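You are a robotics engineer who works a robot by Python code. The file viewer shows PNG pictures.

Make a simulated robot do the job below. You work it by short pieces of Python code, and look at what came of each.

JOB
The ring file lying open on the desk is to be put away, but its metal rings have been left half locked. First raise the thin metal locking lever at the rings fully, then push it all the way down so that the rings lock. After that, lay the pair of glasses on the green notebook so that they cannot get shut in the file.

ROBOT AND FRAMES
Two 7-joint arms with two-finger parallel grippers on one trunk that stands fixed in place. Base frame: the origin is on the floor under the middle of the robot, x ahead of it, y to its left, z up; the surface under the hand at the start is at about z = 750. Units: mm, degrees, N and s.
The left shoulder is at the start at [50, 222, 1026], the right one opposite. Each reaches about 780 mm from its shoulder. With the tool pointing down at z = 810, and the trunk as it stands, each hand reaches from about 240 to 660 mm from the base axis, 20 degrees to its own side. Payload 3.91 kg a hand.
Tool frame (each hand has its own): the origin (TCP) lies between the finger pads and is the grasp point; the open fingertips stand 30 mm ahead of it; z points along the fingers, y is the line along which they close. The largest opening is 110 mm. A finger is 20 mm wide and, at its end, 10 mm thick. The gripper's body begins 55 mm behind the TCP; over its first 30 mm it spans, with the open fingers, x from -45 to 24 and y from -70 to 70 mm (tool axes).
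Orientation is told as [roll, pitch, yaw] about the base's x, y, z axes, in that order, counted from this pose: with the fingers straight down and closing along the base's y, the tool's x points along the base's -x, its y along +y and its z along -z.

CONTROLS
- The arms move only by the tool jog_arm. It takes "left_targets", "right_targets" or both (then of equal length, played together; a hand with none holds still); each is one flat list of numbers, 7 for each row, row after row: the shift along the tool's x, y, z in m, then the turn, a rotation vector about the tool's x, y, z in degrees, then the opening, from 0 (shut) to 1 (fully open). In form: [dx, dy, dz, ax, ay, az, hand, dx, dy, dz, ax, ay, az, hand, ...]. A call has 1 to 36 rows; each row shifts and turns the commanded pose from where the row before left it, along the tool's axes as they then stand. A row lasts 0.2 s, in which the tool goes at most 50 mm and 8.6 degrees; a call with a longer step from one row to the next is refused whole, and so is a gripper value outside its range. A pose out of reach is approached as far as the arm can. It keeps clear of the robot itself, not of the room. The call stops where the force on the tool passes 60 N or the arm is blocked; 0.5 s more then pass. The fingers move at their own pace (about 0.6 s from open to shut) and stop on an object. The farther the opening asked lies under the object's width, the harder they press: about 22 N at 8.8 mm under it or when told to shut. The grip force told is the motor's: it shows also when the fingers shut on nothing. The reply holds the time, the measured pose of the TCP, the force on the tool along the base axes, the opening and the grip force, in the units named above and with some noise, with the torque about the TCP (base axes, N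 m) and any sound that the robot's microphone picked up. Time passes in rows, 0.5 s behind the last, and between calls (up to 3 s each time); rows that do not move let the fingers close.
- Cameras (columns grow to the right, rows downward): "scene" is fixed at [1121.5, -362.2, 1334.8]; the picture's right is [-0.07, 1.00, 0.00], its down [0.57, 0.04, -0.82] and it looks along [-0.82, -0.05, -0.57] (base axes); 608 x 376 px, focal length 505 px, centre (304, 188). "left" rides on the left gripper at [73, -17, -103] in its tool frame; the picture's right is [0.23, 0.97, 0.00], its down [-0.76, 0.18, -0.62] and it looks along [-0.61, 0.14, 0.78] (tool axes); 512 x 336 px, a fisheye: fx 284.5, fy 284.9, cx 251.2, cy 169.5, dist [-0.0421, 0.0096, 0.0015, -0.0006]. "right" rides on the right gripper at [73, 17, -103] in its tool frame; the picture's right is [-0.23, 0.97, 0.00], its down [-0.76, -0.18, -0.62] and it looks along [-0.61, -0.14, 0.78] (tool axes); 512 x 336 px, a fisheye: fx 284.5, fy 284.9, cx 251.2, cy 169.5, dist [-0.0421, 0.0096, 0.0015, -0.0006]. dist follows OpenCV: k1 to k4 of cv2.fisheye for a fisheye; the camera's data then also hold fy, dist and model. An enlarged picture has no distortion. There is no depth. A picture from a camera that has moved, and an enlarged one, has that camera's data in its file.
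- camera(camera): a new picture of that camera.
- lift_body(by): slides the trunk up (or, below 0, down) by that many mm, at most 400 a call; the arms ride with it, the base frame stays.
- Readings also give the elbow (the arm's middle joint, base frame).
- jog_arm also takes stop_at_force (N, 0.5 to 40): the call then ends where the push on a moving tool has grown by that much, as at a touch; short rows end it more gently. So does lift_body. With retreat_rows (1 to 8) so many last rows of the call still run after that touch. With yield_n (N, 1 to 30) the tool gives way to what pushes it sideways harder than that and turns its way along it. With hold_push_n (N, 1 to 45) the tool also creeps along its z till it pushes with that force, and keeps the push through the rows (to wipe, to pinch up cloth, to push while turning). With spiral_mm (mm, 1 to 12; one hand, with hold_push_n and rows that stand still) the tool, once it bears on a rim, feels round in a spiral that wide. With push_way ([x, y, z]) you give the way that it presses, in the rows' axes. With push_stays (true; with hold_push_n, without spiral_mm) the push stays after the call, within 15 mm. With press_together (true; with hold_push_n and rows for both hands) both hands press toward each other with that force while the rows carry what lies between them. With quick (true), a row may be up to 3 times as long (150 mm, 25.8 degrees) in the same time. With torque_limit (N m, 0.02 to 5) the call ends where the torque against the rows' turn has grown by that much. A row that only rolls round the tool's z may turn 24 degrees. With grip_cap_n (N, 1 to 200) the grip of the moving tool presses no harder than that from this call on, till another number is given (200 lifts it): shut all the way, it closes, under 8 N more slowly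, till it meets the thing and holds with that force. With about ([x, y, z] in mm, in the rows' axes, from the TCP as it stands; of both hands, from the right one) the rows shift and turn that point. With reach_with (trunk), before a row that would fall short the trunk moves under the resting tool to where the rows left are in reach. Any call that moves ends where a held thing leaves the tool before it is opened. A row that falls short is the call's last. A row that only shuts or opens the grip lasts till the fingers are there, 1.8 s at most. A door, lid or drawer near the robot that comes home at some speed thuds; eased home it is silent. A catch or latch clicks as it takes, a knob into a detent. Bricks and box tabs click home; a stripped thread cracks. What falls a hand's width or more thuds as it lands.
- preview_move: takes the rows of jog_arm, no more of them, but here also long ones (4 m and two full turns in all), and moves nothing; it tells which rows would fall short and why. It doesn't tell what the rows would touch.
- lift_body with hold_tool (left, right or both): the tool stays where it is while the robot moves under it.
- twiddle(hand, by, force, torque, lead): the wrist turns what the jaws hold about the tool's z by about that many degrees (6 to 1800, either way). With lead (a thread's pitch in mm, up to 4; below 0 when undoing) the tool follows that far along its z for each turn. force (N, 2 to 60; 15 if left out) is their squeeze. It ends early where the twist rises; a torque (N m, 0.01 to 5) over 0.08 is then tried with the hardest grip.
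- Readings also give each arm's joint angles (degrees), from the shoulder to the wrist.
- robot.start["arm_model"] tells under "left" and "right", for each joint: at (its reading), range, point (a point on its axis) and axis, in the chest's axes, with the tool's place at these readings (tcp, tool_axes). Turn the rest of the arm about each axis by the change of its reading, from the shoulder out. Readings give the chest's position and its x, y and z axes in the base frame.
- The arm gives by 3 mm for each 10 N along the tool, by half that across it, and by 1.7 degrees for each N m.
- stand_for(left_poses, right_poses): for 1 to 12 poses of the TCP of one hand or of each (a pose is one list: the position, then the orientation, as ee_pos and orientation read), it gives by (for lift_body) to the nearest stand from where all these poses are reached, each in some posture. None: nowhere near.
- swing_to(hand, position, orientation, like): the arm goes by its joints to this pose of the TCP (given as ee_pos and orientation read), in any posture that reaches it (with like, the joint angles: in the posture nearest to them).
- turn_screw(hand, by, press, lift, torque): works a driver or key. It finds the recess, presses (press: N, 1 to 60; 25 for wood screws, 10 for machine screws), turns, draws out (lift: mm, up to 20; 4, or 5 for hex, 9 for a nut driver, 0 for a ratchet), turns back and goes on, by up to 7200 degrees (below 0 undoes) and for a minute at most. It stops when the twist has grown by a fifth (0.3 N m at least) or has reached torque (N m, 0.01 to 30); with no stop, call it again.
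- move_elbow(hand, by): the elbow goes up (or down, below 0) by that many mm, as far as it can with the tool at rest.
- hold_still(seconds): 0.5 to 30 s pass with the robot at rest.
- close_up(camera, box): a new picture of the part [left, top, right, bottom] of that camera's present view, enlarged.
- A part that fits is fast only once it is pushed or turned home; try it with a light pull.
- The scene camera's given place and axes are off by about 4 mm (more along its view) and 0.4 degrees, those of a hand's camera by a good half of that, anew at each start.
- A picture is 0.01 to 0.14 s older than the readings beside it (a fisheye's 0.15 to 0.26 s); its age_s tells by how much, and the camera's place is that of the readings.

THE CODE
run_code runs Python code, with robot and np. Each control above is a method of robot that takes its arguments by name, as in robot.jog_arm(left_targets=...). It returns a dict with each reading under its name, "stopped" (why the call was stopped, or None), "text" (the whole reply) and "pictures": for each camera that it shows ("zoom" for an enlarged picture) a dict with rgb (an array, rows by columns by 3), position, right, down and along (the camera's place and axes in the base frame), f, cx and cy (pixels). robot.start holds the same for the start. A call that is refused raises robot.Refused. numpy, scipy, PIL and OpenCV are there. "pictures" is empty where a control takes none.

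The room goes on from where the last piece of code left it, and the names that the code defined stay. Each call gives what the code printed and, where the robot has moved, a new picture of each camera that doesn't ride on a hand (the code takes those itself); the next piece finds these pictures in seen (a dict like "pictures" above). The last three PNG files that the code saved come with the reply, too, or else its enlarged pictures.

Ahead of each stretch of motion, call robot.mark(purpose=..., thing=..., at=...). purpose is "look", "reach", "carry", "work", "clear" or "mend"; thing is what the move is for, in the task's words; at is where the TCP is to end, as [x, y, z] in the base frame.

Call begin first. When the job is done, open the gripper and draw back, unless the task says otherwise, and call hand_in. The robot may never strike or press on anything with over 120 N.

Request:
begin()

```text
The code runs in /workdir/runs/start0.
time: 0.0
left_ee_pos: [337.7, -39.6, 1072.5]
left_orientation: [0.0, 0.0, -0.1]
left_force: [0.4, 0.1, 0.2]
left_ft_torque: [0.03, 0.02, 0.02]
left_finger_gap: 109.9
left_grip_force: 0.1
left_joint angles: [116.2, 5.1, -74.1, 85.8, -63.8, 108.4, -91.3]
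left_elbow: [316.3, 229.7, 1163.8]
right_ee_pos: [159.5, -554.6, 1003.6]
right_orientation: [-0.1, -0.1, 0.1]
right_force: [0.1, 1.1, -0.6]
right_ft_torque: [0.01, 0.01, 0.01]
right_finger_gap: 110.0
right_grip_force: 0.1
right_joint angles: [112.2, 14.1, 68.0, 105.3, 64.7, 98.9, 54.4]
right_elbow: [309.9, -313.7, 1139.3]
trunk travel left (down, up): [-268.0, 214.0]
chest position: [-0.7, 0.0, 1026.1]
chest axes: [[1.0, 0.0, 0.0], [0.0, 1.0, 0.0], [0.0, 0.0, 1.0]]
at 0 s; pictures: scene
```

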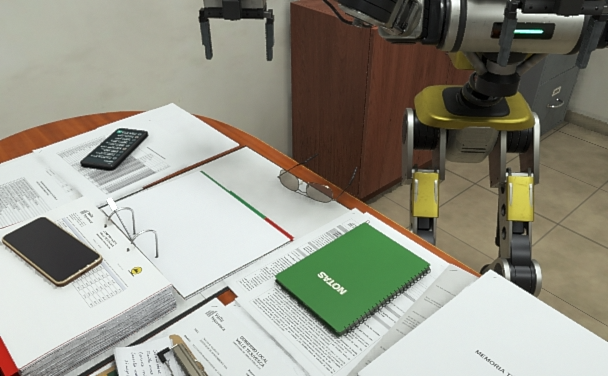

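```python
from PIL import Image
import cv2
def save(p,name): Image.fromarray(np.asarray(p['rgb']).astype(np.uint8)).save(name)
print(robot.start.keys())
print({k:(v if k!='rgb' else v.shape) for k,v in robot.start['pictures']['scene'].items()})
print(robot.start['arm_model'])
r=robot.close_up(camera='scene',box=[80,180,200,280]); z1=r['pictures']['zoom']; save(z1,'z1.png')
print({k:(v if k!='rgb' else v.shape) for k,v in z1.items()})
r=robot.close_up(camera='scene',box=[260,140,380,220]); z2=r['pictures']['zoom']; save(z2,'z2.png')
r=robot.camera(camera='left'); l0=r['pictures']['left']; 
r=robot.camera(camera='right'); r0=r['pictures']['right']; 
Image.fromarray(np.vstack([l0['rgb'],r0['rgb']])).save('hands.png')
print({k:(v if k!='rgb' else v.shape) for k,v in l0.items()})
```

```text
dict_keys(['stopped', 'text', 'time', 'left_ee_pos', 'left_orientation', 'left_force', 'left_ft_torque', 'left_finger_gap', 'left_grip_force', 'left_joint angles', 'left_elbow', 'right_ee_pos', 'right_orientation', 'right_force', 'right_ft_torque', 'right_finger_gap', 'right_grip_force', 'right_joint angles', 'right_elbow', 'trunk travel left (down, up)', 'chest position', 'chest axes', 'pictures', 'arm_model'])
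{'position': array([1121.5, -362.2, 1334.8]), 'right': array([-0.0658,  0.9978,  0.    ]), 'down': array([ 0.5687,  0.0375, -0.8217]), 'along': array([-0.8199, -0.054 , -0.57  ]), 'f': 505.3, 'cx': 304.0, 'cy': 188.0, 'age_s': 0.097, 'rgb': (376, 608, 3)}
{'left': {'at': [116.22, 5.14, -74.07, 85.8, -63.84, 108.39, -91.25], 'range': [[-66.0, 170.0], [-23.0, 147.0], [-147.0, 147.0], [2.0, 144.0], [-164.0, 164.0], [-115.0, 115.0], [-172.0, 172.0]], 'point': [[50.0, 157.8, 0.0], [50.0, 222.2, 0.0], [129.8, 230.2, 39.3], [315.0, 229.7, 136.6], [334.9, 145.5, 174.1], [339.1, -40.3, 235.9], [339.1, -40.3, 180.9]], 'axis': [[0.0, -1.0, 0.0], [-0.4418, 0.0, 0.8971], [-0.8935, -0.0895, -0.44], [0.4469, -0.2733, -0.8518], [-0.0215, 0.9486, -0.3156], [0.9997, 0.0226, -0.0004], [0.0004, 0.0002, 1.0]], 'slides': [False, False, False, False, False, False, False], 'tcp': [339.0, -40.3, 45.9], 'tool_axes': [[-1.0, -0.0007, 0.0004], [-0.0007, 1.0, -0.0002], [-0.0004, -0.0002, -1.0]]}, 'right': {'at': [112.23, 14.11, 68.02, 105.31, 64.74, 98.87, 54.4], 'range': [[-66.0, 170.0], [-23.0, 147.0], [-147.0, 147.0], [2.0, 144.0], [-164.0, 164.0], [-115.0, 115.0], [-172.0, 172.0]], 'point': [[50.0, -157.8, 0.0], [50.0, -222.2, 0.0], [130.2, -244.0, 32.8], [310.2, -312.8, 114.4], [272.6, -396.2, 137.1], [159.9, -553.5, 167.4], [159.9, -553.6, 112.4]], 'axis': [[0.0, -1.0, 0.0], [0.3783, 0.0, -0.9257], [0.8978, -0.2437, 0.3669], [0.2664, -0.363, -0.8929], [-0.5754, -0.8031, 0.1548], [0.813, -0.5823, 0.0013], [0.0008, -0.0012, -1.0]], 'slides': [False, False, False, False, False, False, False], 'tcp': [160.0, -553.7, -22.6], 'tool_axes': [[-1.0, 0.0002, -0.0008], [0.0002, 1.0, -0.0012], [0.0008, -0.0012, -1.0]]}}
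{'position': array([1121.5, -362.2, 1334.8]), 'right': array([-0.0658,  0.9978,  0.    ]), 'down': array([ 0.5687,  0.0375, -0.8217]), 'along': array([-0.8199, -0.054 , -0.57  ]), 'f': 1900.0, 'cx': 920.6, 'cy': 30.1, 'age_s': 0.097, 'rgb': (376, 608, 3)}
{'position': array([ 266.9,  -56.6, 1176.1]), 'right': array([-0.2283,  0.9736,  0.0029]), 'down': array([0.763 , 0.1771, 0.6217]), 'along': array([ 0.6047,  0.1442, -0.7833]), 'f': 284.5, 'cx': 251.2, 'cy': 169.5, 'fy': 284.9, 'dist': array([-0.0421,  0.0096,  0.0015, -0.0006]), 'model': 'fisheye', 'age_s': 0.216, 'rgb': (336, 512, 3)}
at 0 s; pictures: z1.png, z2.png, hands.png
```

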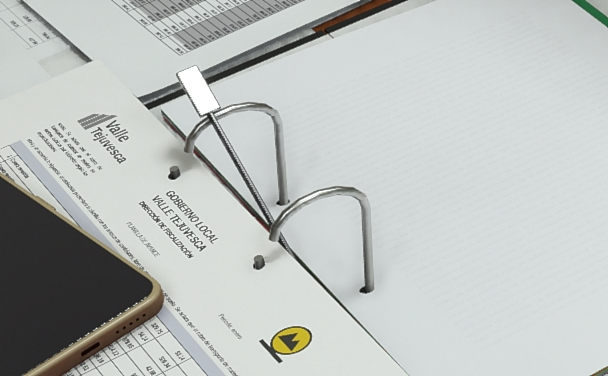

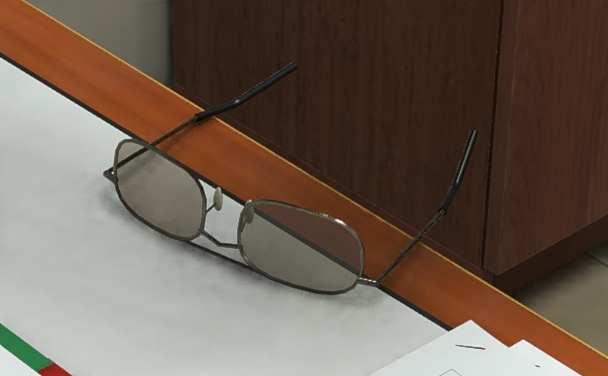

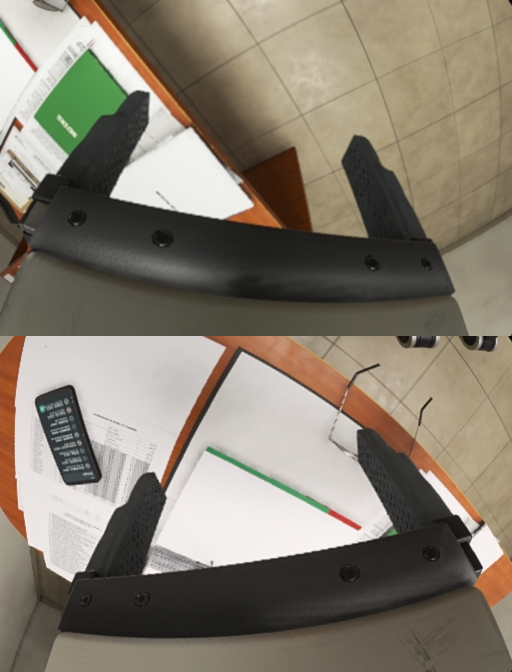

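```python
def ray(p,u,v):
    f=p['f']; fy=p.get('fy',f)
    if p.get('model')=='fisheye':
        K=np.array([[f,0,p['cx']],[0,fy,p['cy']],[0,0,1.]])
        x,y=cv2.fisheye.undistortPoints(np.array([[[u,v]]],float),K,np.array(p['dist'],float))[0,0]
    else:
        x=(u-p['cx'])/f; y=(v-p['cy'])/fy
    d=x*np.array(p['right'])+y*np.array(p['down'])+np.array(p['along'])
    return np.array(p['position'],float), d/np.linalg.norm(d)
def onz(p,u,v,z):
    o,d=ray(p,u,v); return o+d*(z-o[2])/d[2]
def proj(p,P):
    q=np.array(P,float)-p['position']; c=np.array([q@p['right'],q@p['down'],q@p['along']])
    f=p['f']; fy=p.get('fy',f)
    if p.get('model')=='fisheye':
        K=np.array([[f,0,p['cx']],[0,fy,p['cy']],[0,0,1.]])
        return cv2.fisheye.distortPoints(np.array([[c[:2]/c[2]]]),K,np.array(p['dist'],float))[0,0]
    return np.array([p['cx']+f*c[0]/c[2],p['cy']+fy*c[1]/c[2]])
def tri(*obs):
    A=np.zeros((3,3));b=np.zeros(3);R=[]
    for p,u,v in obs:
        o,d=ray(p,u,v);M=np.eye(3)-np.outer(d,d);A+=M;b+=M@o;R.append((o,M))
    X=np.linalg.solve(A,b)
    return X,[round(float(np.linalg.norm(M@(X-o))),1) for o,M in R]
np.set_printoptions(precision=1,suppress=True)
s0=robot.start['pictures']['scene']
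r=robot.close_up(camera='scene',box=[85,190,175,265]); z3=r['pictures']['zoom']; 
Image.fromarray(z3['rgb']).resize((z3['rgb'].shape[1]*2,z3['rgb'].shape[0]*2),Image.LANCZOS).save('z3.png')
print({k:(v if k!='rgb' else v.shape) for k,v in z3.items()})
Image.fromarray(s0['rgb']).resize((1216,752),Image.LANCZOS).save('s0.png')
Image.fromarray(r0['rgb']).resize((1536,1008),Image.LANCZOS).save('r0.png')
for n,(u,v) in dict(a=(283,203),b=(366,290),c=(174,176),d=(258,266),tab=(198,90),piv=(285,240)).items(): print(n,onz(z1,u,v,770),onz(z1,u,v,800),onz(z1,u,v,830))
```

```text
{'position': array([1121.5, -362.2, 1334.8]), 'right': array([-0.1,  1. ,  0. ]), 'down': array([ 0.6,  0. , -0.8]), 'along': array([-0.8, -0.1, -0.6]), 'f': 2533.3, 'cx': 1176.3, 'cy': -10.0, 'age_s': 0.097, 'rgb': (376, 608, 3)}
a [ 468.  -699.8  770. ] [ 502.7 -681.9  800. ] [ 537.4 -664.   830. ]
b [ 523.2 -643.7  770. ] [ 555.  -628.8  800. ] [ 586.7 -613.8  830. ]
c [ 452.1 -757.6  770. ] [ 487.6 -736.6  800. ] [ 523.2 -715.6  830. ]
d [ 511.  -696.1  770. ] [ 543.5 -678.4  800. ] [ 575.9 -660.6  830. ]
tab [ 385.1 -771.9  770. ] [ 424.2 -750.2  800. ] [ 463.3 -728.4  830. ]
piv [ 493.2 -690.1  770. ] [ 526.6 -672.7  800. ] [ 559.9 -655.3  830. ]
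at 0 s; pictures: z3.png, s0.png, r0.png
```

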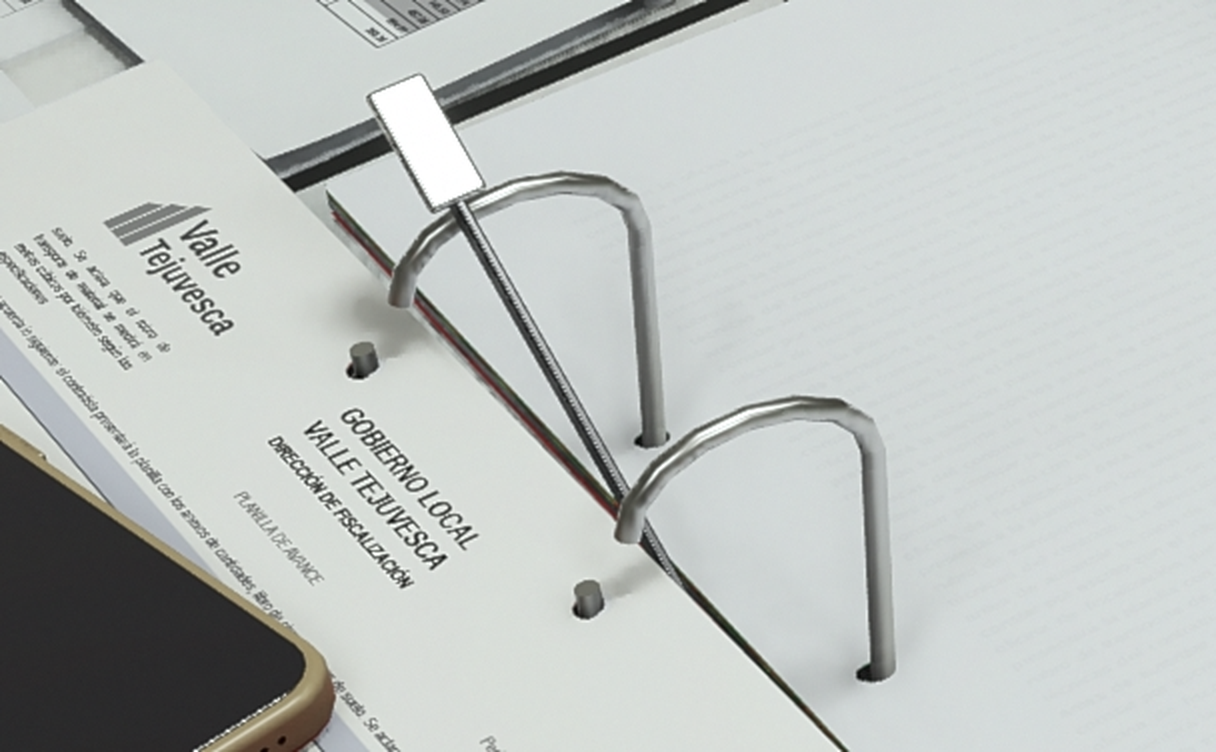

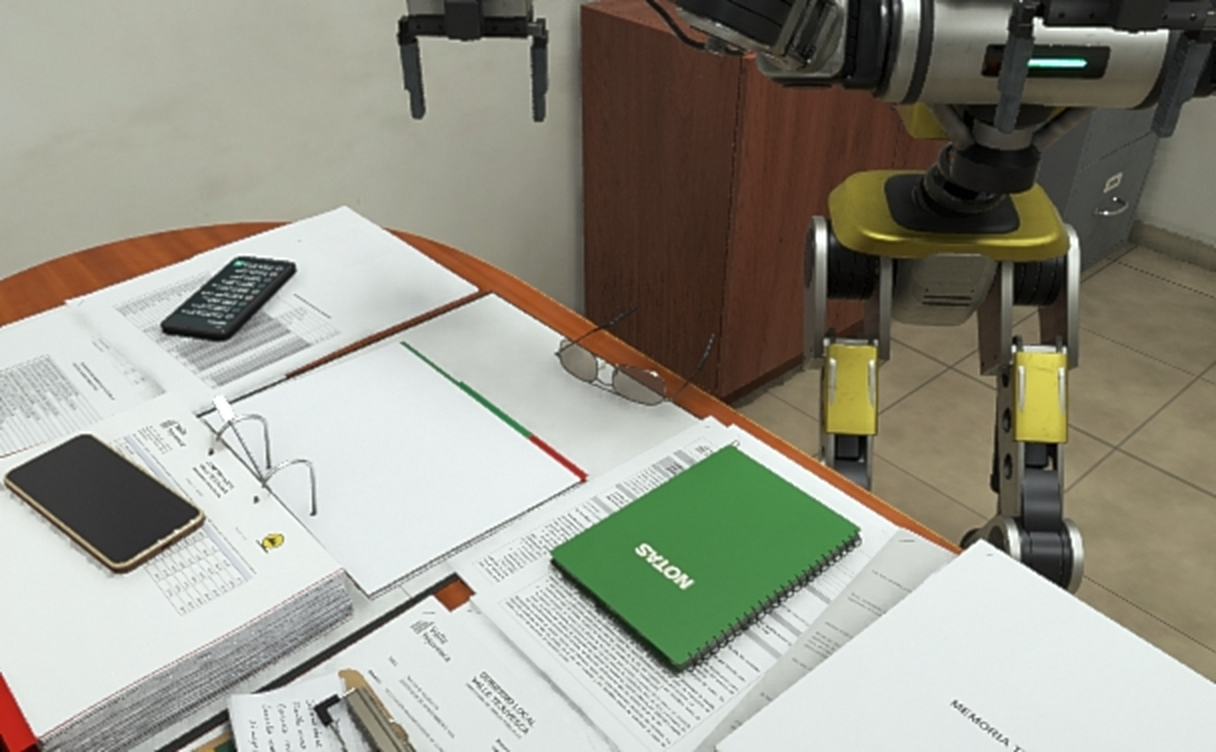

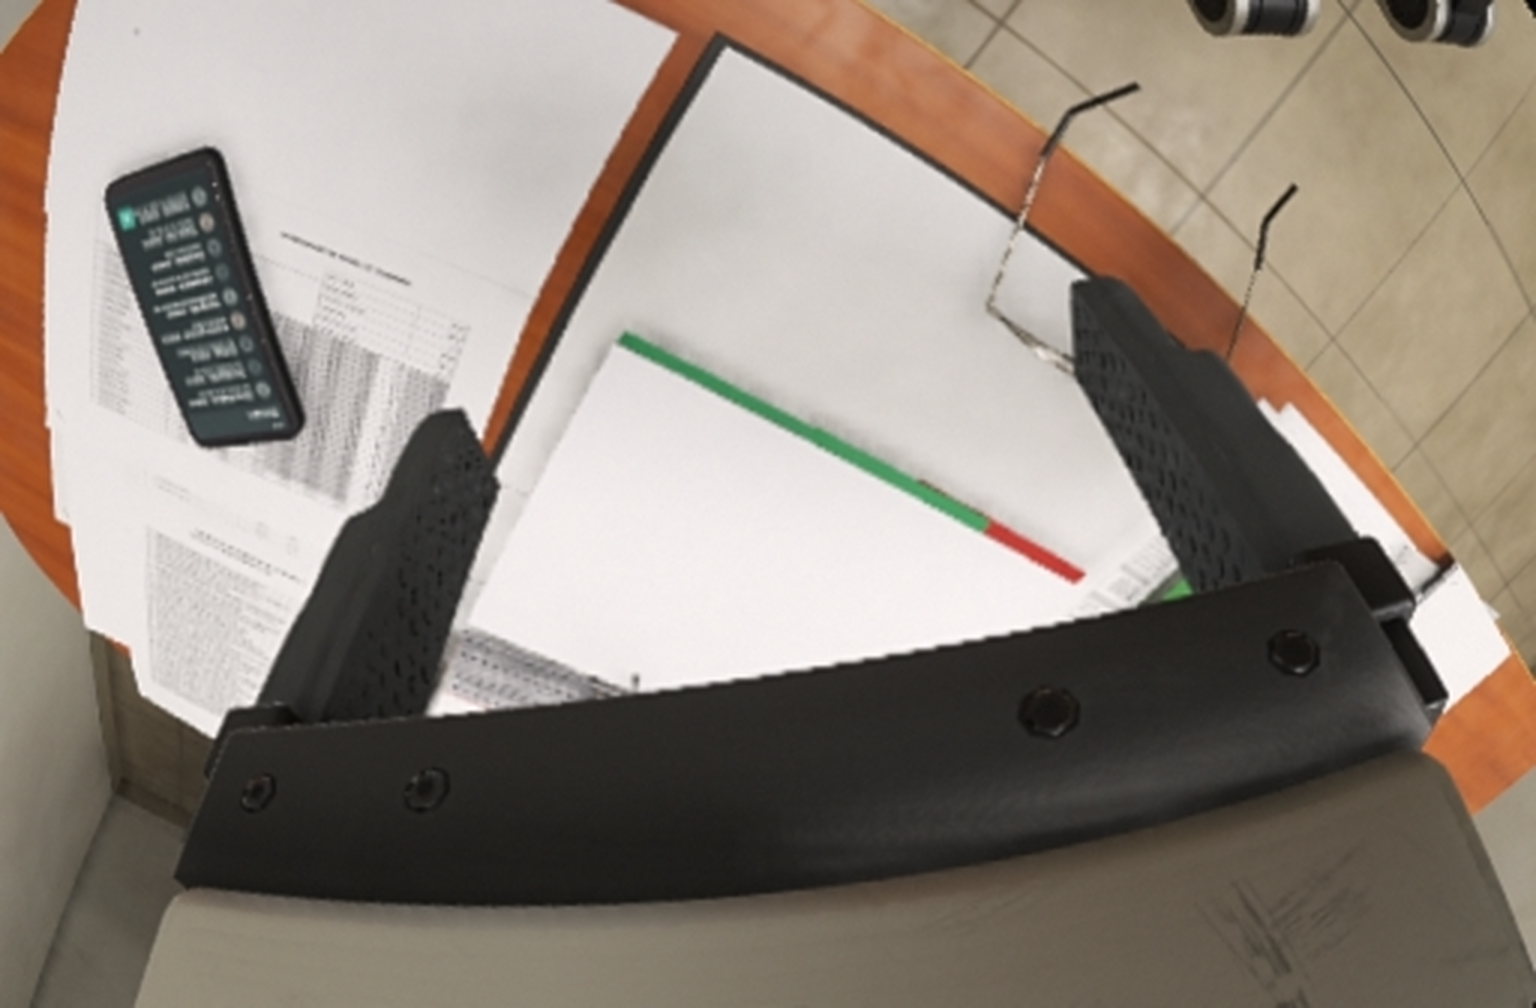

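```python
np.set_printoptions(precision=3,suppress=True)
def R3(u,v): return (r0,(u+.5)/3-.5,(v+.5)/3-.5)
def S2(u,v): return (s0,(u+.5)/2-.5,(v+.5)/2-.5)
print('green',tri(R3(623,333),S2(403,342)))
print('red',tri(R3(1084,577),S2(588,478)))
print('corner',tri(R3(722,33),S2(495,292)))
print('tipA',tri(R3(1138,87),(z2,296,65)))
print('tipB',tri(R3(1296,186),(z2,475,130)))
print('hingeA',tri(R3(989,308),(z2,106,174)))
print('paper corner',tri(R3(679,35),S2(479,289)))
r=robot.close_up(camera='right',box=[310,15,450,135]); zr1=r['pictures']['zoom']; save(zr1,'zr1.png')
r=robot.close_up(camera='right',box=[130,180,240,250]); zr2=r['pictures']['zoom']; save(zr2,'zr2.png')
r=robot.close_up(camera='left',box=[0,20,170,190]); zl1=r['pictures']['zoom']; save(zl1,'zl1.png')
print({k:(v if k!='rgb' else v.shape) for k,v in zr1.items()})
```

```text
green (array([ 243.567, -636.147,  758.609]), [0.5, 0.5])
red (array([ 450.173, -423.426,  759.764]), [0.9, 0.9])
corner (array([ 122.155, -558.87 ,  752.321]), [0.1, 0.1])
tipA (array([ 169.029, -392.773,  765.588]), [0.8, 0.8])
tipB (array([ 220.875, -310.251,  766.506]), [1.4, 1.4])
hingeA (array([ 264.479, -471.329,  764.084]), [0.9, 0.9])
paper corner (array([ 118.681, -576.795,  753.54 ]), [1.1, 1.1])
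{'position': array([  88.1, -537.4, 1106.2]), 'right': array([ 0.228,  0.974, -0.001]), 'down': array([ 0.762, -0.178,  0.623]), 'along': array([ 0.606, -0.142, -0.783]), 'f': 636.7, 'cx': -134.7, 'cy': 546.1, 'age_s': 0.238, 'rgb': (512, 512, 3)}
at 0 s; pictures: zr1.png, zr2.png, zl1.png
```

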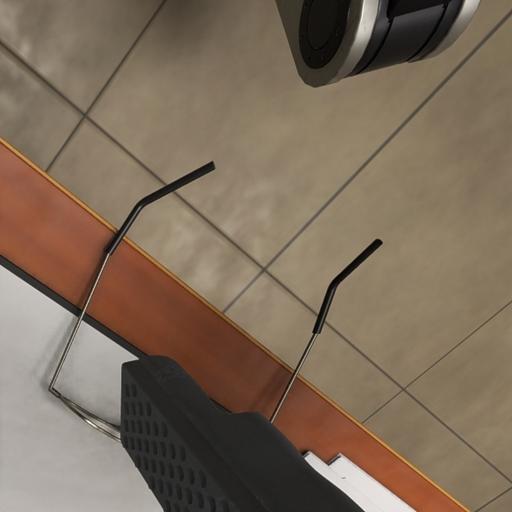

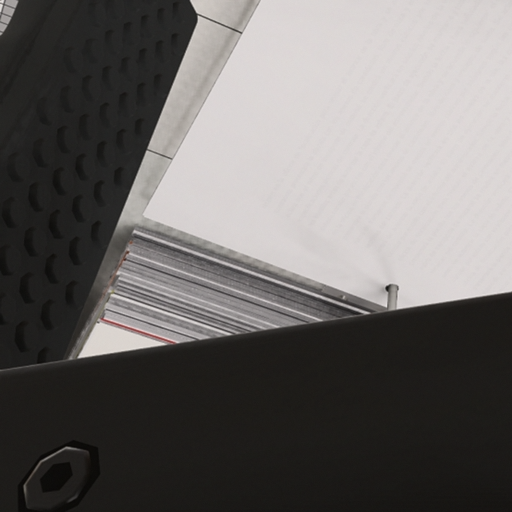

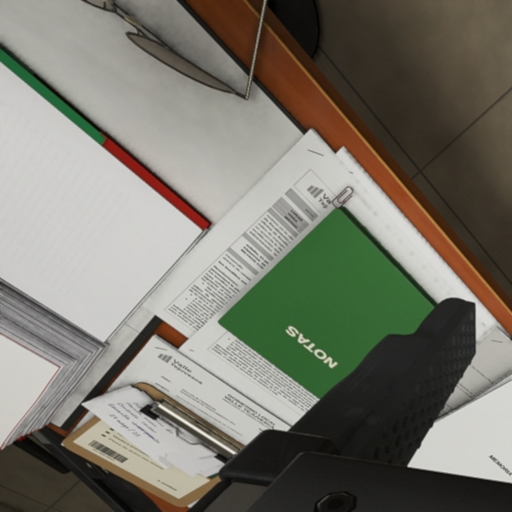

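```python
np.set_printoptions(precision=1,suppress=True)
def Z3(u,v): return (z3,(u+.5)/2-.5,(v+.5)/2-.5)
A,e=tri(Z3(652,440),(zr2,392,288)); print('A',A,e)
print('thin corner',tri(Z3(327,186),(zr2,144,217)))
B=onz(*Z3(878,674),A[2]); print(B,np.linalg.norm(B-A))
es=(B-A)/np.linalg.norm(B-A); el=np.array([es[1],-es[0],0]); print(es*100,el*100, np.degrees(np.arctan2(es[1],es[0])))
def loc(P): return np.array([(P-A)@es,(P-A)@el,P[2]])
def onplane(p,u,v,P0,n):
    o,d=ray(p,u,v); return o+d*((P0-o)@n)/(d@n)
for n,(u,v) in dict(hole=(361,371),posttop=(363,347),ringtip=(400,303),top=(570,182),knee=(635,210)).items():
    print('ringA',n,loc(onplane(*Z3(u,v),A,es)))
for n,(u,v) in dict(hole=(588,610),posttop=(587,586),ringtip=(628,538),top=(805,405),knee=(872,440)).items():
    print('ringB',n,loc(onplane(*Z3(u,v),B,es)))
for s in (10,16,22,28):
    print(s,[loc(onplane(*Z3(u,v),A+s*el,el)) for u,v in [(395,84),(458,200),(620,495),(680,578)]])
r=robot.close_up(camera='left',box=[0,0,110,110]); zl2=r['pictures']['zoom']; save(zl2,'zl2.png')
r=robot.close_up(camera='left',box=[0,50,60,140]); zl3=r['pictures']['zoom']; save(zl3,'zl3.png')
r=robot.close_up(camera='scene',box=[120,240,240,330]); z4=r['pictures']['zoom']; save(z4,'z4.png')
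```

```text
A [ 464.7 -701.   767.3] [0.6, 0.6]
thin corner (array([ 397.7, -786.1,  768. ]), [0.2, 0.2])
[ 520.3 -644.4  767.3] 79.38188405288204
[70.1 71.3  0. ] [ 71.3 -70.1   0. ] 45.50559728916405
ringA hole [ -0.   44.  806.8]
ringA posttop [  0.   42.6 811.1]
ringA ringtip [  0.   35.1 816.4]
ringA top [  0.    3.4 825.4]
ringA knee [  0.   -6.  814.7]
ringB hole [ 79.4  42.5 806.6]
ringB posttop [ 79.4  41.7 811. ]
ringB ringtip [ 79.4  33.8 816.3]
ringB top [ 79.4   2.  825.4]
ringB knee [ 79.4  -7.3 813.1]
10 [array([-57.2,  10. , 817.8]), array([-39.6,  10. , 802.5]), array([  5.8,  10. , 764.4]), array([ 25.7,  10. , 758.6])]
16 [array([-36.6,  16. , 831.8]), array([-19.5,  16. , 816.9]), array([ 24.7,  16. , 779.9]), array([ 44.1,  16. , 774.3])]
22 [array([-16. ,  22. , 845.9]), array([  0.7,  22. , 831.4]), array([ 43.6,  22. , 795.4]), array([ 62.5,  22. , 789.9])]
28 [array([  4.6,  28. , 859.9]), array([ 20.8,  28. , 845.8]), array([ 62.5,  28. , 810.9]), array([ 80.8,  28. , 805.6])]
at 0 s; pictures: zl2.png, zl3.png, z4.png
```

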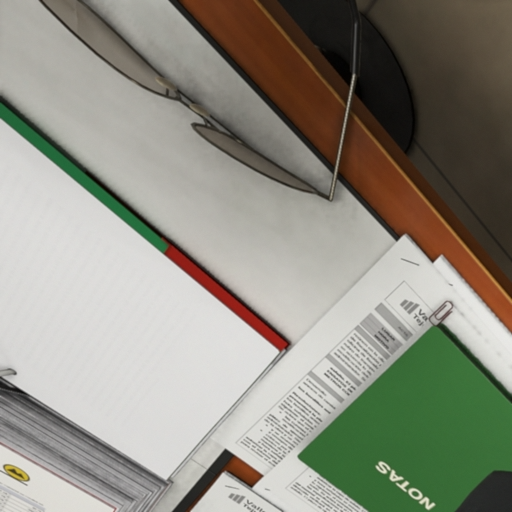

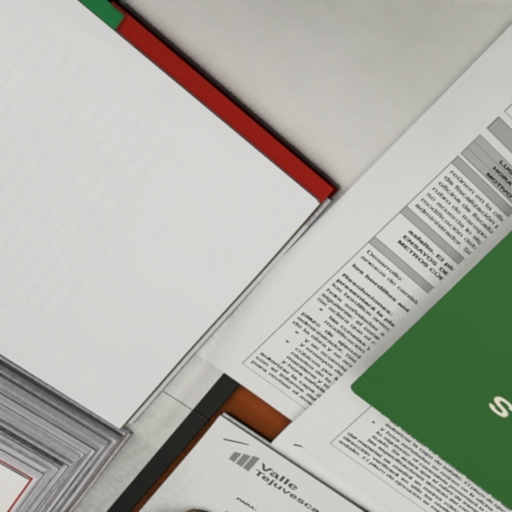

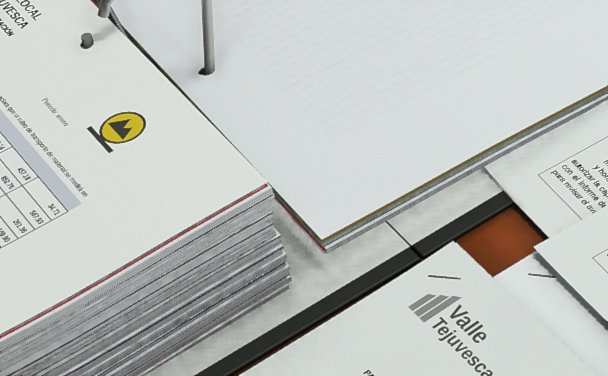

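```python
from scipy.spatial.transform import Rotation as Rot, Slerp
R0=np.diag([-1.,1,-1])
def Rof(o): return Rot.from_euler('xyz',o,degrees=True).as_matrix()@R0
def oof(R): return Rot.from_matrix(R@R0.T).as_euler('xyz',degrees=True)
def W(a,l,z): 
    P=A+a*es+l*el; P=P.copy(); P[2]=z; return P
def rot(ax,deg): ax=np.array(ax,float); return Rot.from_rotvec(ax/np.linalg.norm(ax)*np.radians(deg)).as_matrix()
def Rtool(tilt,yaw=-44.5,roll=0,side=0):
    R=Rof([0,0,yaw])@rot([0,0,1],roll)
    return rot(el,side)@rot(es,-tilt)@R
print(Rtool(30)*100, oof(Rtool(30)))
last=robot.start
def pose(h='right',r=None):
    r=r or last
    return np.array(r[h+'_ee_pos'],float),Rof(r[h+'_orientation'])
cmd={'right':pose('right'),'left':pose('left')}
def rows_for(start,poses):
    p,R=start;out=[]
    for q,S,g in poses:
        d=R.T@(q-p)/1000; w=np.degrees(Rot.from_matrix(R.T@S).as_rotvec())
        out+= [*map(float,d),*map(float,w),float(g)]
        p,R=q,S
    return out
def seg(a,b,g0,g1=None,step=40,ang=7.5,n=None,ease=False):
    (p,R),(q,S)=a[:2],b[:2]
    g1=g0 if g1 is None else g1
    w=Rot.from_matrix(R.T@S).as_rotvec()
    k=1.5 if ease else 1
    n=n or max(1,int(np.ceil(k*max(np.linalg.norm(q-p)/step,np.degrees(np.linalg.norm(w))/ang))))
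    out=[]
    for i in range(1,n+1):
        t=i/n
        if ease: t=3*t*t-2*t**3
        out.append((p+(q-p)*t,R@Rot.from_rotvec(w*t).as_matrix(),g0+(g1-g0)*t))
    return out
for tilt in (15,20,25,30,35,40,50):
    R=Rtool(tilt)
    ps=[]
    for a,l,z in [(-40,22,775),(-20,22,830),(50,22,880)]:
        ps.append([*map(float,W(a,l,z)-30*R[:,2]),*map(float,oof(R))])
    r=robot.stand_for(right_poses=ps); print(tilt,r['text'])
```

```text
[[-61.8  70.1  35.7]
 [ 60.7  71.3 -35. ]
 [-50.    0.  -86.6]] [  0.  -30.  -44.5]
15 by: None
20 by: None
25 by: None
30 by: 0.0
35 by: 0.0
40 by: 0.0
50 by: 0.0
at 0 s; pictures: scene
```

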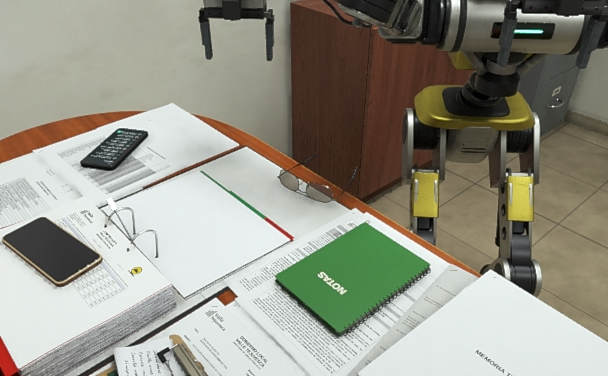

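```python
def go(poses,h='right',**kw):
    global last
    rows=rows_for(cmd[h],poses)
    r=robot.jog_arm(**{h+'_targets':rows},**kw); last=r
    if r['stopped']: cmd[h]=pose(h)
    else: cmd[h]=poses[-1][:2]
    p,R=pose(h)
    print('stopped',r['stopped'],'| pos',p,'loc',loc(p),'ori',r[h+'_orientation'],'F',r[h+'_force'],'gap',r[h+'_finger_gap'],'grip',r[h+'_grip_force'],'err',p-poses[-1][0])
    return r
def prev(poses,h='right'):
    r=robot.preview_move(**{h+'_targets':rows_for(cmd[h],poses)}); print(r['text']); return r
tgt=(W(0,-55,890),Rtool(35))
ps=seg(cmd['right'],tgt,1,ease=True)
r=prev(ps)
```

```text
every row is in reach
at 0 s; pictures: scene
```

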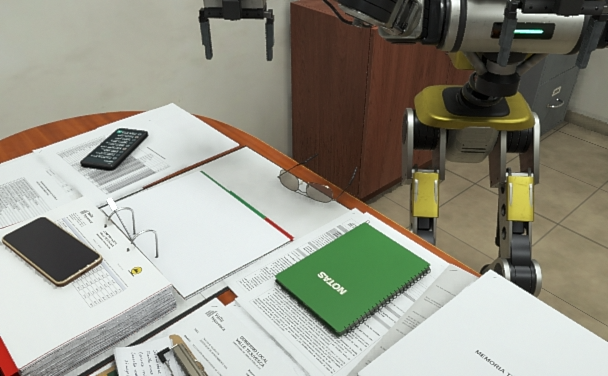

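```python
robot.mark(purpose='reach',thing='locking lever',at=[float(x) for x in tgt[0]])
r=go(ps); print(r['text'])
r1=robot.camera(camera='right')['pictures']['right']
def big(p,name,k=2): Image.fromarray(p['rgb']).resize((p['rgb'].shape[1]*k,p['rgb'].shape[0]*k),Image.LANCZOS).save(name)
big(r1,'r1.png')
c=proj(r1,W(30,20,810)); print(c)
zr3=robot.close_up(camera='right',box=[int(c[0]-100),int(c[1]-90),int(c[0]+100),int(c[1]+90)])['pictures']['zoom']; big(zr3,'zr3.png')
```

```text
stopped None | pos [ 425.7 -660.7  890.7] loc [  1.4 -56.1 890.7] ori [-0.2, -35.0, -44.7] F [0.1, -0.1, -0.5] gap 110.0 grip 0.0 err [0.2 1.8 0.7]
time: 2.8
left_ee_pos: [337.8, -39.7, 1072.5]
left_orientation: [0.0, 0.0, -0.1]
left_force: [0.8, -0.6, 0.3]
left_ft_torque: [0.0, -0.02, 0.0]
left_finger_gap: 109.9
left_grip_force: 0.1
left_joint angles: [116.2, 5.1, -74.1, 85.8, -63.8, 108.4, -91.2]
left_elbow: [316.3, 229.7, 1163.8]
right_ee_pos: [425.7, -660.7, 890.7]
right_orientation: [-0.2, -35.0, -44.7]
right_force: [0.1, -0.1, -0.5]
right_ft_torque: [0.0, -0.01, 0.02]
right_finger_gap: 110.0
right_grip_force: 0.0
right_joint angles: [96.5, 10.6, 92.7, 81.3, 110.7, 64.3, 126.0]
right_elbow: [338.3, -294.1, 1057.3]
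right joints allow a turn about the tool's z of: [50.0, -330.0]
trunk travel left (down, up): [-268.0, 214.0]
chest position: [-0.6, -0.1, 1026.1]
chest axes: [[1.0, 0.0, -0.0001], [0.0, 1.0, 0.0001], [0.0001, -0.0001, 1.0]]
[291.7  85.4]
Traceback (most recent call last):
  File "code7", line 8, in <module>
    zr3=robot.close_up(camera='right',box=[int(c[0]-100),int(c[1]-90),int(c[0]+100),int(c[1]+90)])['pictures']['zoom']; big(zr3,'zr3.png')
        ~~~~~~~~~~~~~~^^^^^^^^^^^^^^^^^^^^^^^^^^^^^^^^^^^^^^^^^^^^^^^^^^^^^^^^^^^^^^^^^^^^^^^^^^^^
Refused: -4 is not a number from 0 to 336
at 3 s; pictures: scene, r1.png
```

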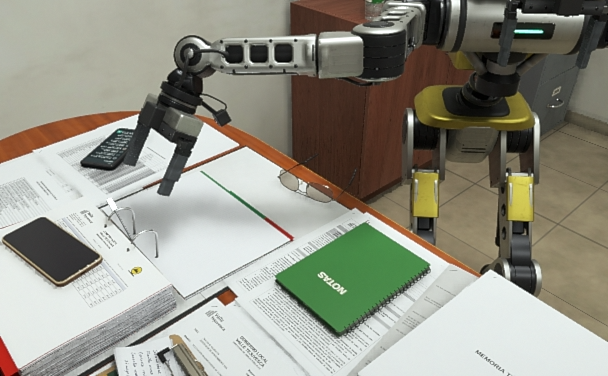

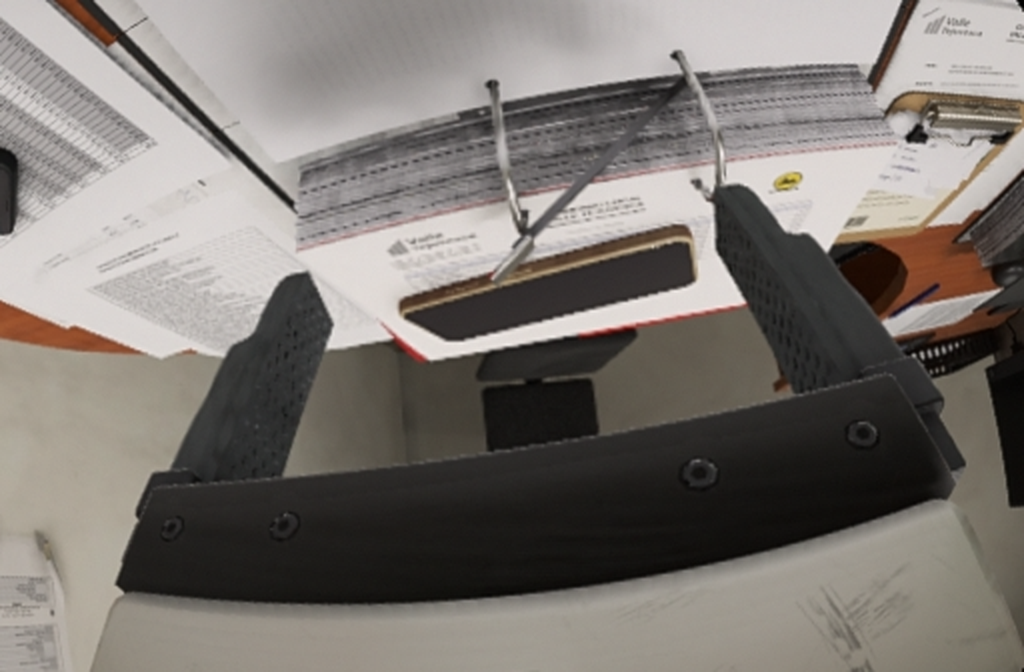

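```python
def zoom(cam,box,name=None,k=2):
    Wd,H=(608,376) if cam=='scene' else (512,336)
    box=[int(max(0,box[0])),int(max(0,box[1])),int(min(Wd,box[2])),int(min(H,box[3]))]
    p=robot.close_up(camera=cam,box=box)['pictures']['zoom']
    if name: big(p,name,k)
    return p
zr3=zoom('right',[225,5,385,165],'zr3.png')
zr4=zoom('right',[225,85,295,155],'zr4.png')
zr5=zoom('right',[300,10,380,90],'zr5.png')
```

```text
at 3 s; pictures: zr3.png, zr4.png, zr5.png
```

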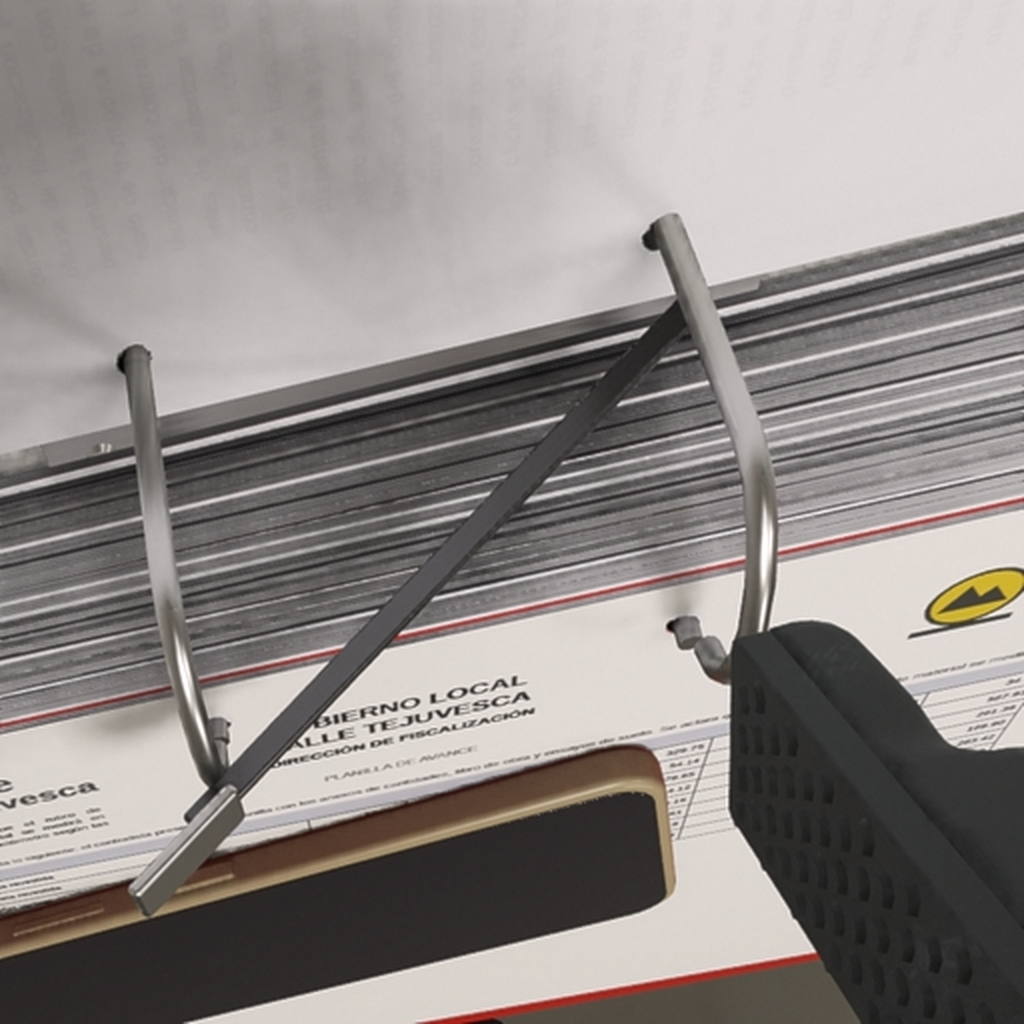

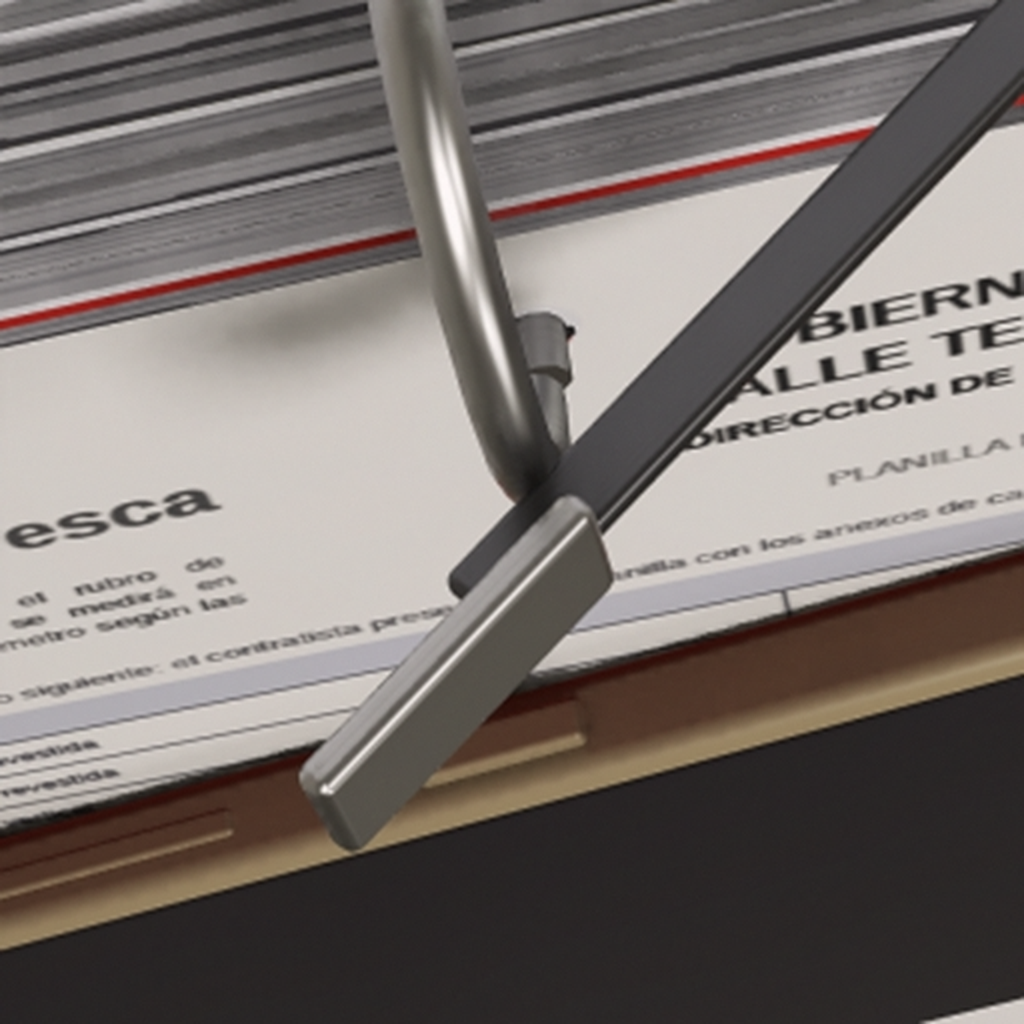

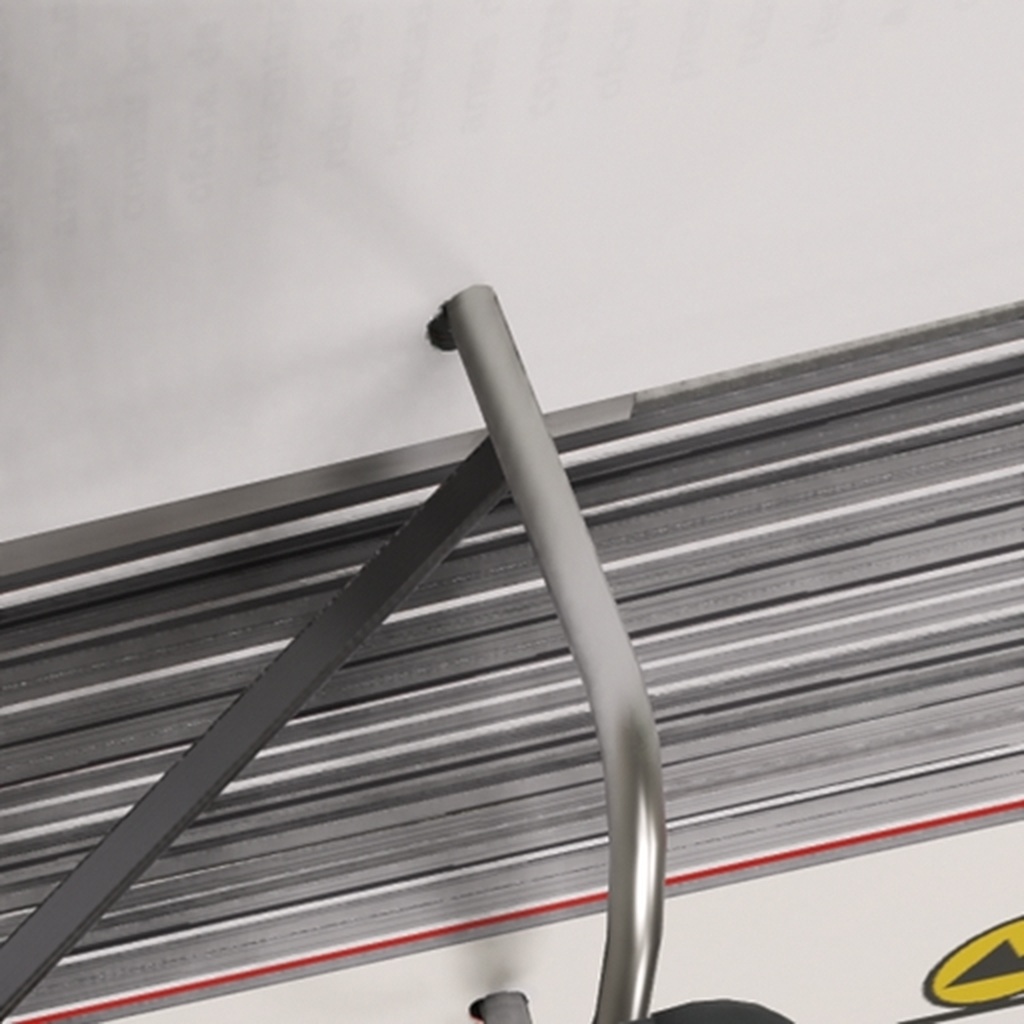

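```python
def P2(p,u,v): return (p,(u+.5)/2-.5,(v+.5)/2-.5)
def T(n,*o):
    X,e=tri(*o); print(n,X,'loc',loc(X),e); return X
t1=T('tip near',Z3(420,73),P2(zr4,320,797))
t2=T('tip far',Z3(367,95),P2(zr4,355,852))
t3=T('base near',Z3(485,188),P2(zr4,587,503))
t4=T('base far',Z3(435,212),P2(zr4,614,585))
T('A',Z3(652,440),P2(zr3,135,355))
T('B',Z3(882,672),P2(zr3,666,226))
T('postA',Z3(363,347),P2(zr4,547,370))
T('postB',Z3(587,586),P2(zr3,690,640))
T('thick corner',Z3(152,58),P2(r1,296,251))
T('thin corner',Z3(327,186),P2(r1,275,163))
s=np.mean([loc(t)[1] for t in (t1,t2,t3,t4)]);print(s)
for u,v in [(690,310),(600,398),(400,612),(232,780),(195,815)]:
    print(loc(onplane(*P2(zr3,u,v),A+s*el,el)))
for u,v in [(48,455),(100,450),(760,285),(60,470)]:
    print('plate',loc(onz(*P2(zr3,u,v),755)))
for u,v in [(10,450),(400,365),(900,240)]:
    print('thin edge',loc(onz(*P2(zr3,u,v),767)))
for u,v in [(10,735),(400,645),(900,535)]:
    print('thick edge',loc(onz(*P2(zr3,u,v),806)))
for u,v in [(10,480),(400,385),(900,255)]:
    print('thick bottom edge',loc(onz(*P2(zr3,u,v),755)))
```

```text
tip near [ 470.1 -722.7  849.2] loc [-11.7  19.  849.2] [0.2, 0.2]
tip far [ 476.6 -729.   849.1] loc [-11.6  28.1 849.1] [0.1, 0.1]
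base near [ 481.9 -710.4  835.1] loc [  5.4  18.8 835.1] [0.2, 0.2]
base far [ 488.7 -716.4  835.5] loc [  5.8  27.9 835.5] [0.7, 0.7]
A [ 467.  -700.6  769.7] loc [  2.    1.3 769.7] [0.2, 0.2]
B [ 522.1 -644.   769.9] loc [ 80.9   1.  769.9] [1.3, 1.3]
postA [ 497.3 -729.7  813.1] loc [  2.5  43.3 813.1] [0.1, 0.1]
postB [ 551.6 -673.4  813. ] loc [ 80.6  42.7 813. ] [0.8, 0.8]
thick corner [ 415.6 -801.   808.2] loc [-105.7   35.   808.2] [1.1, 1.1]
thin corner [ 399.4 -785.4  769.5] loc [-106.    12.5  769.5] [0.2, 0.2]
23.464998378339942
[ 87.6  23.5 767.4]
[ 71.1  23.5 779.5]
[ 34.3  23.5 809.2]
[  4.6  23.5 831.5]
[ -1.8  23.5 836. ]
plate [-19.5  35.1 755. ]
plate [-10.3  37.1 755. ]
plate [103.9  36.3 755. ]
plate [-18.5  39.6 755. ]
thin edge [-22.6  17.8 767. ]
thin edge [ 41.9  20.3 767. ]
thin edge [118.3  19.9 767. ]
thick edge [-33.2  39.8 806. ]
thick edge [ 34.5  38.2 806. ]
thick edge [113.   37.9 806. ]
thick bottom edge [-27.8  39.1 755. ]
thick bottom edge [ 43.5  39.1 755. ]
thick bottom edge [126.5  37.3 755. ]
at 3 s; pictures: none, as the robot has not moved
```

```python
zs1=zoom('scene',[105,80,245,205],'zs1.png')
zf1=zoom('right',[340,75,460,205],'zf1.png')
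zf2=zoom('right',[70,125,190,255],'zf2.png')
```

```text
at 3 s; pictures: zs1.png, zf1.png, zf2.png
```

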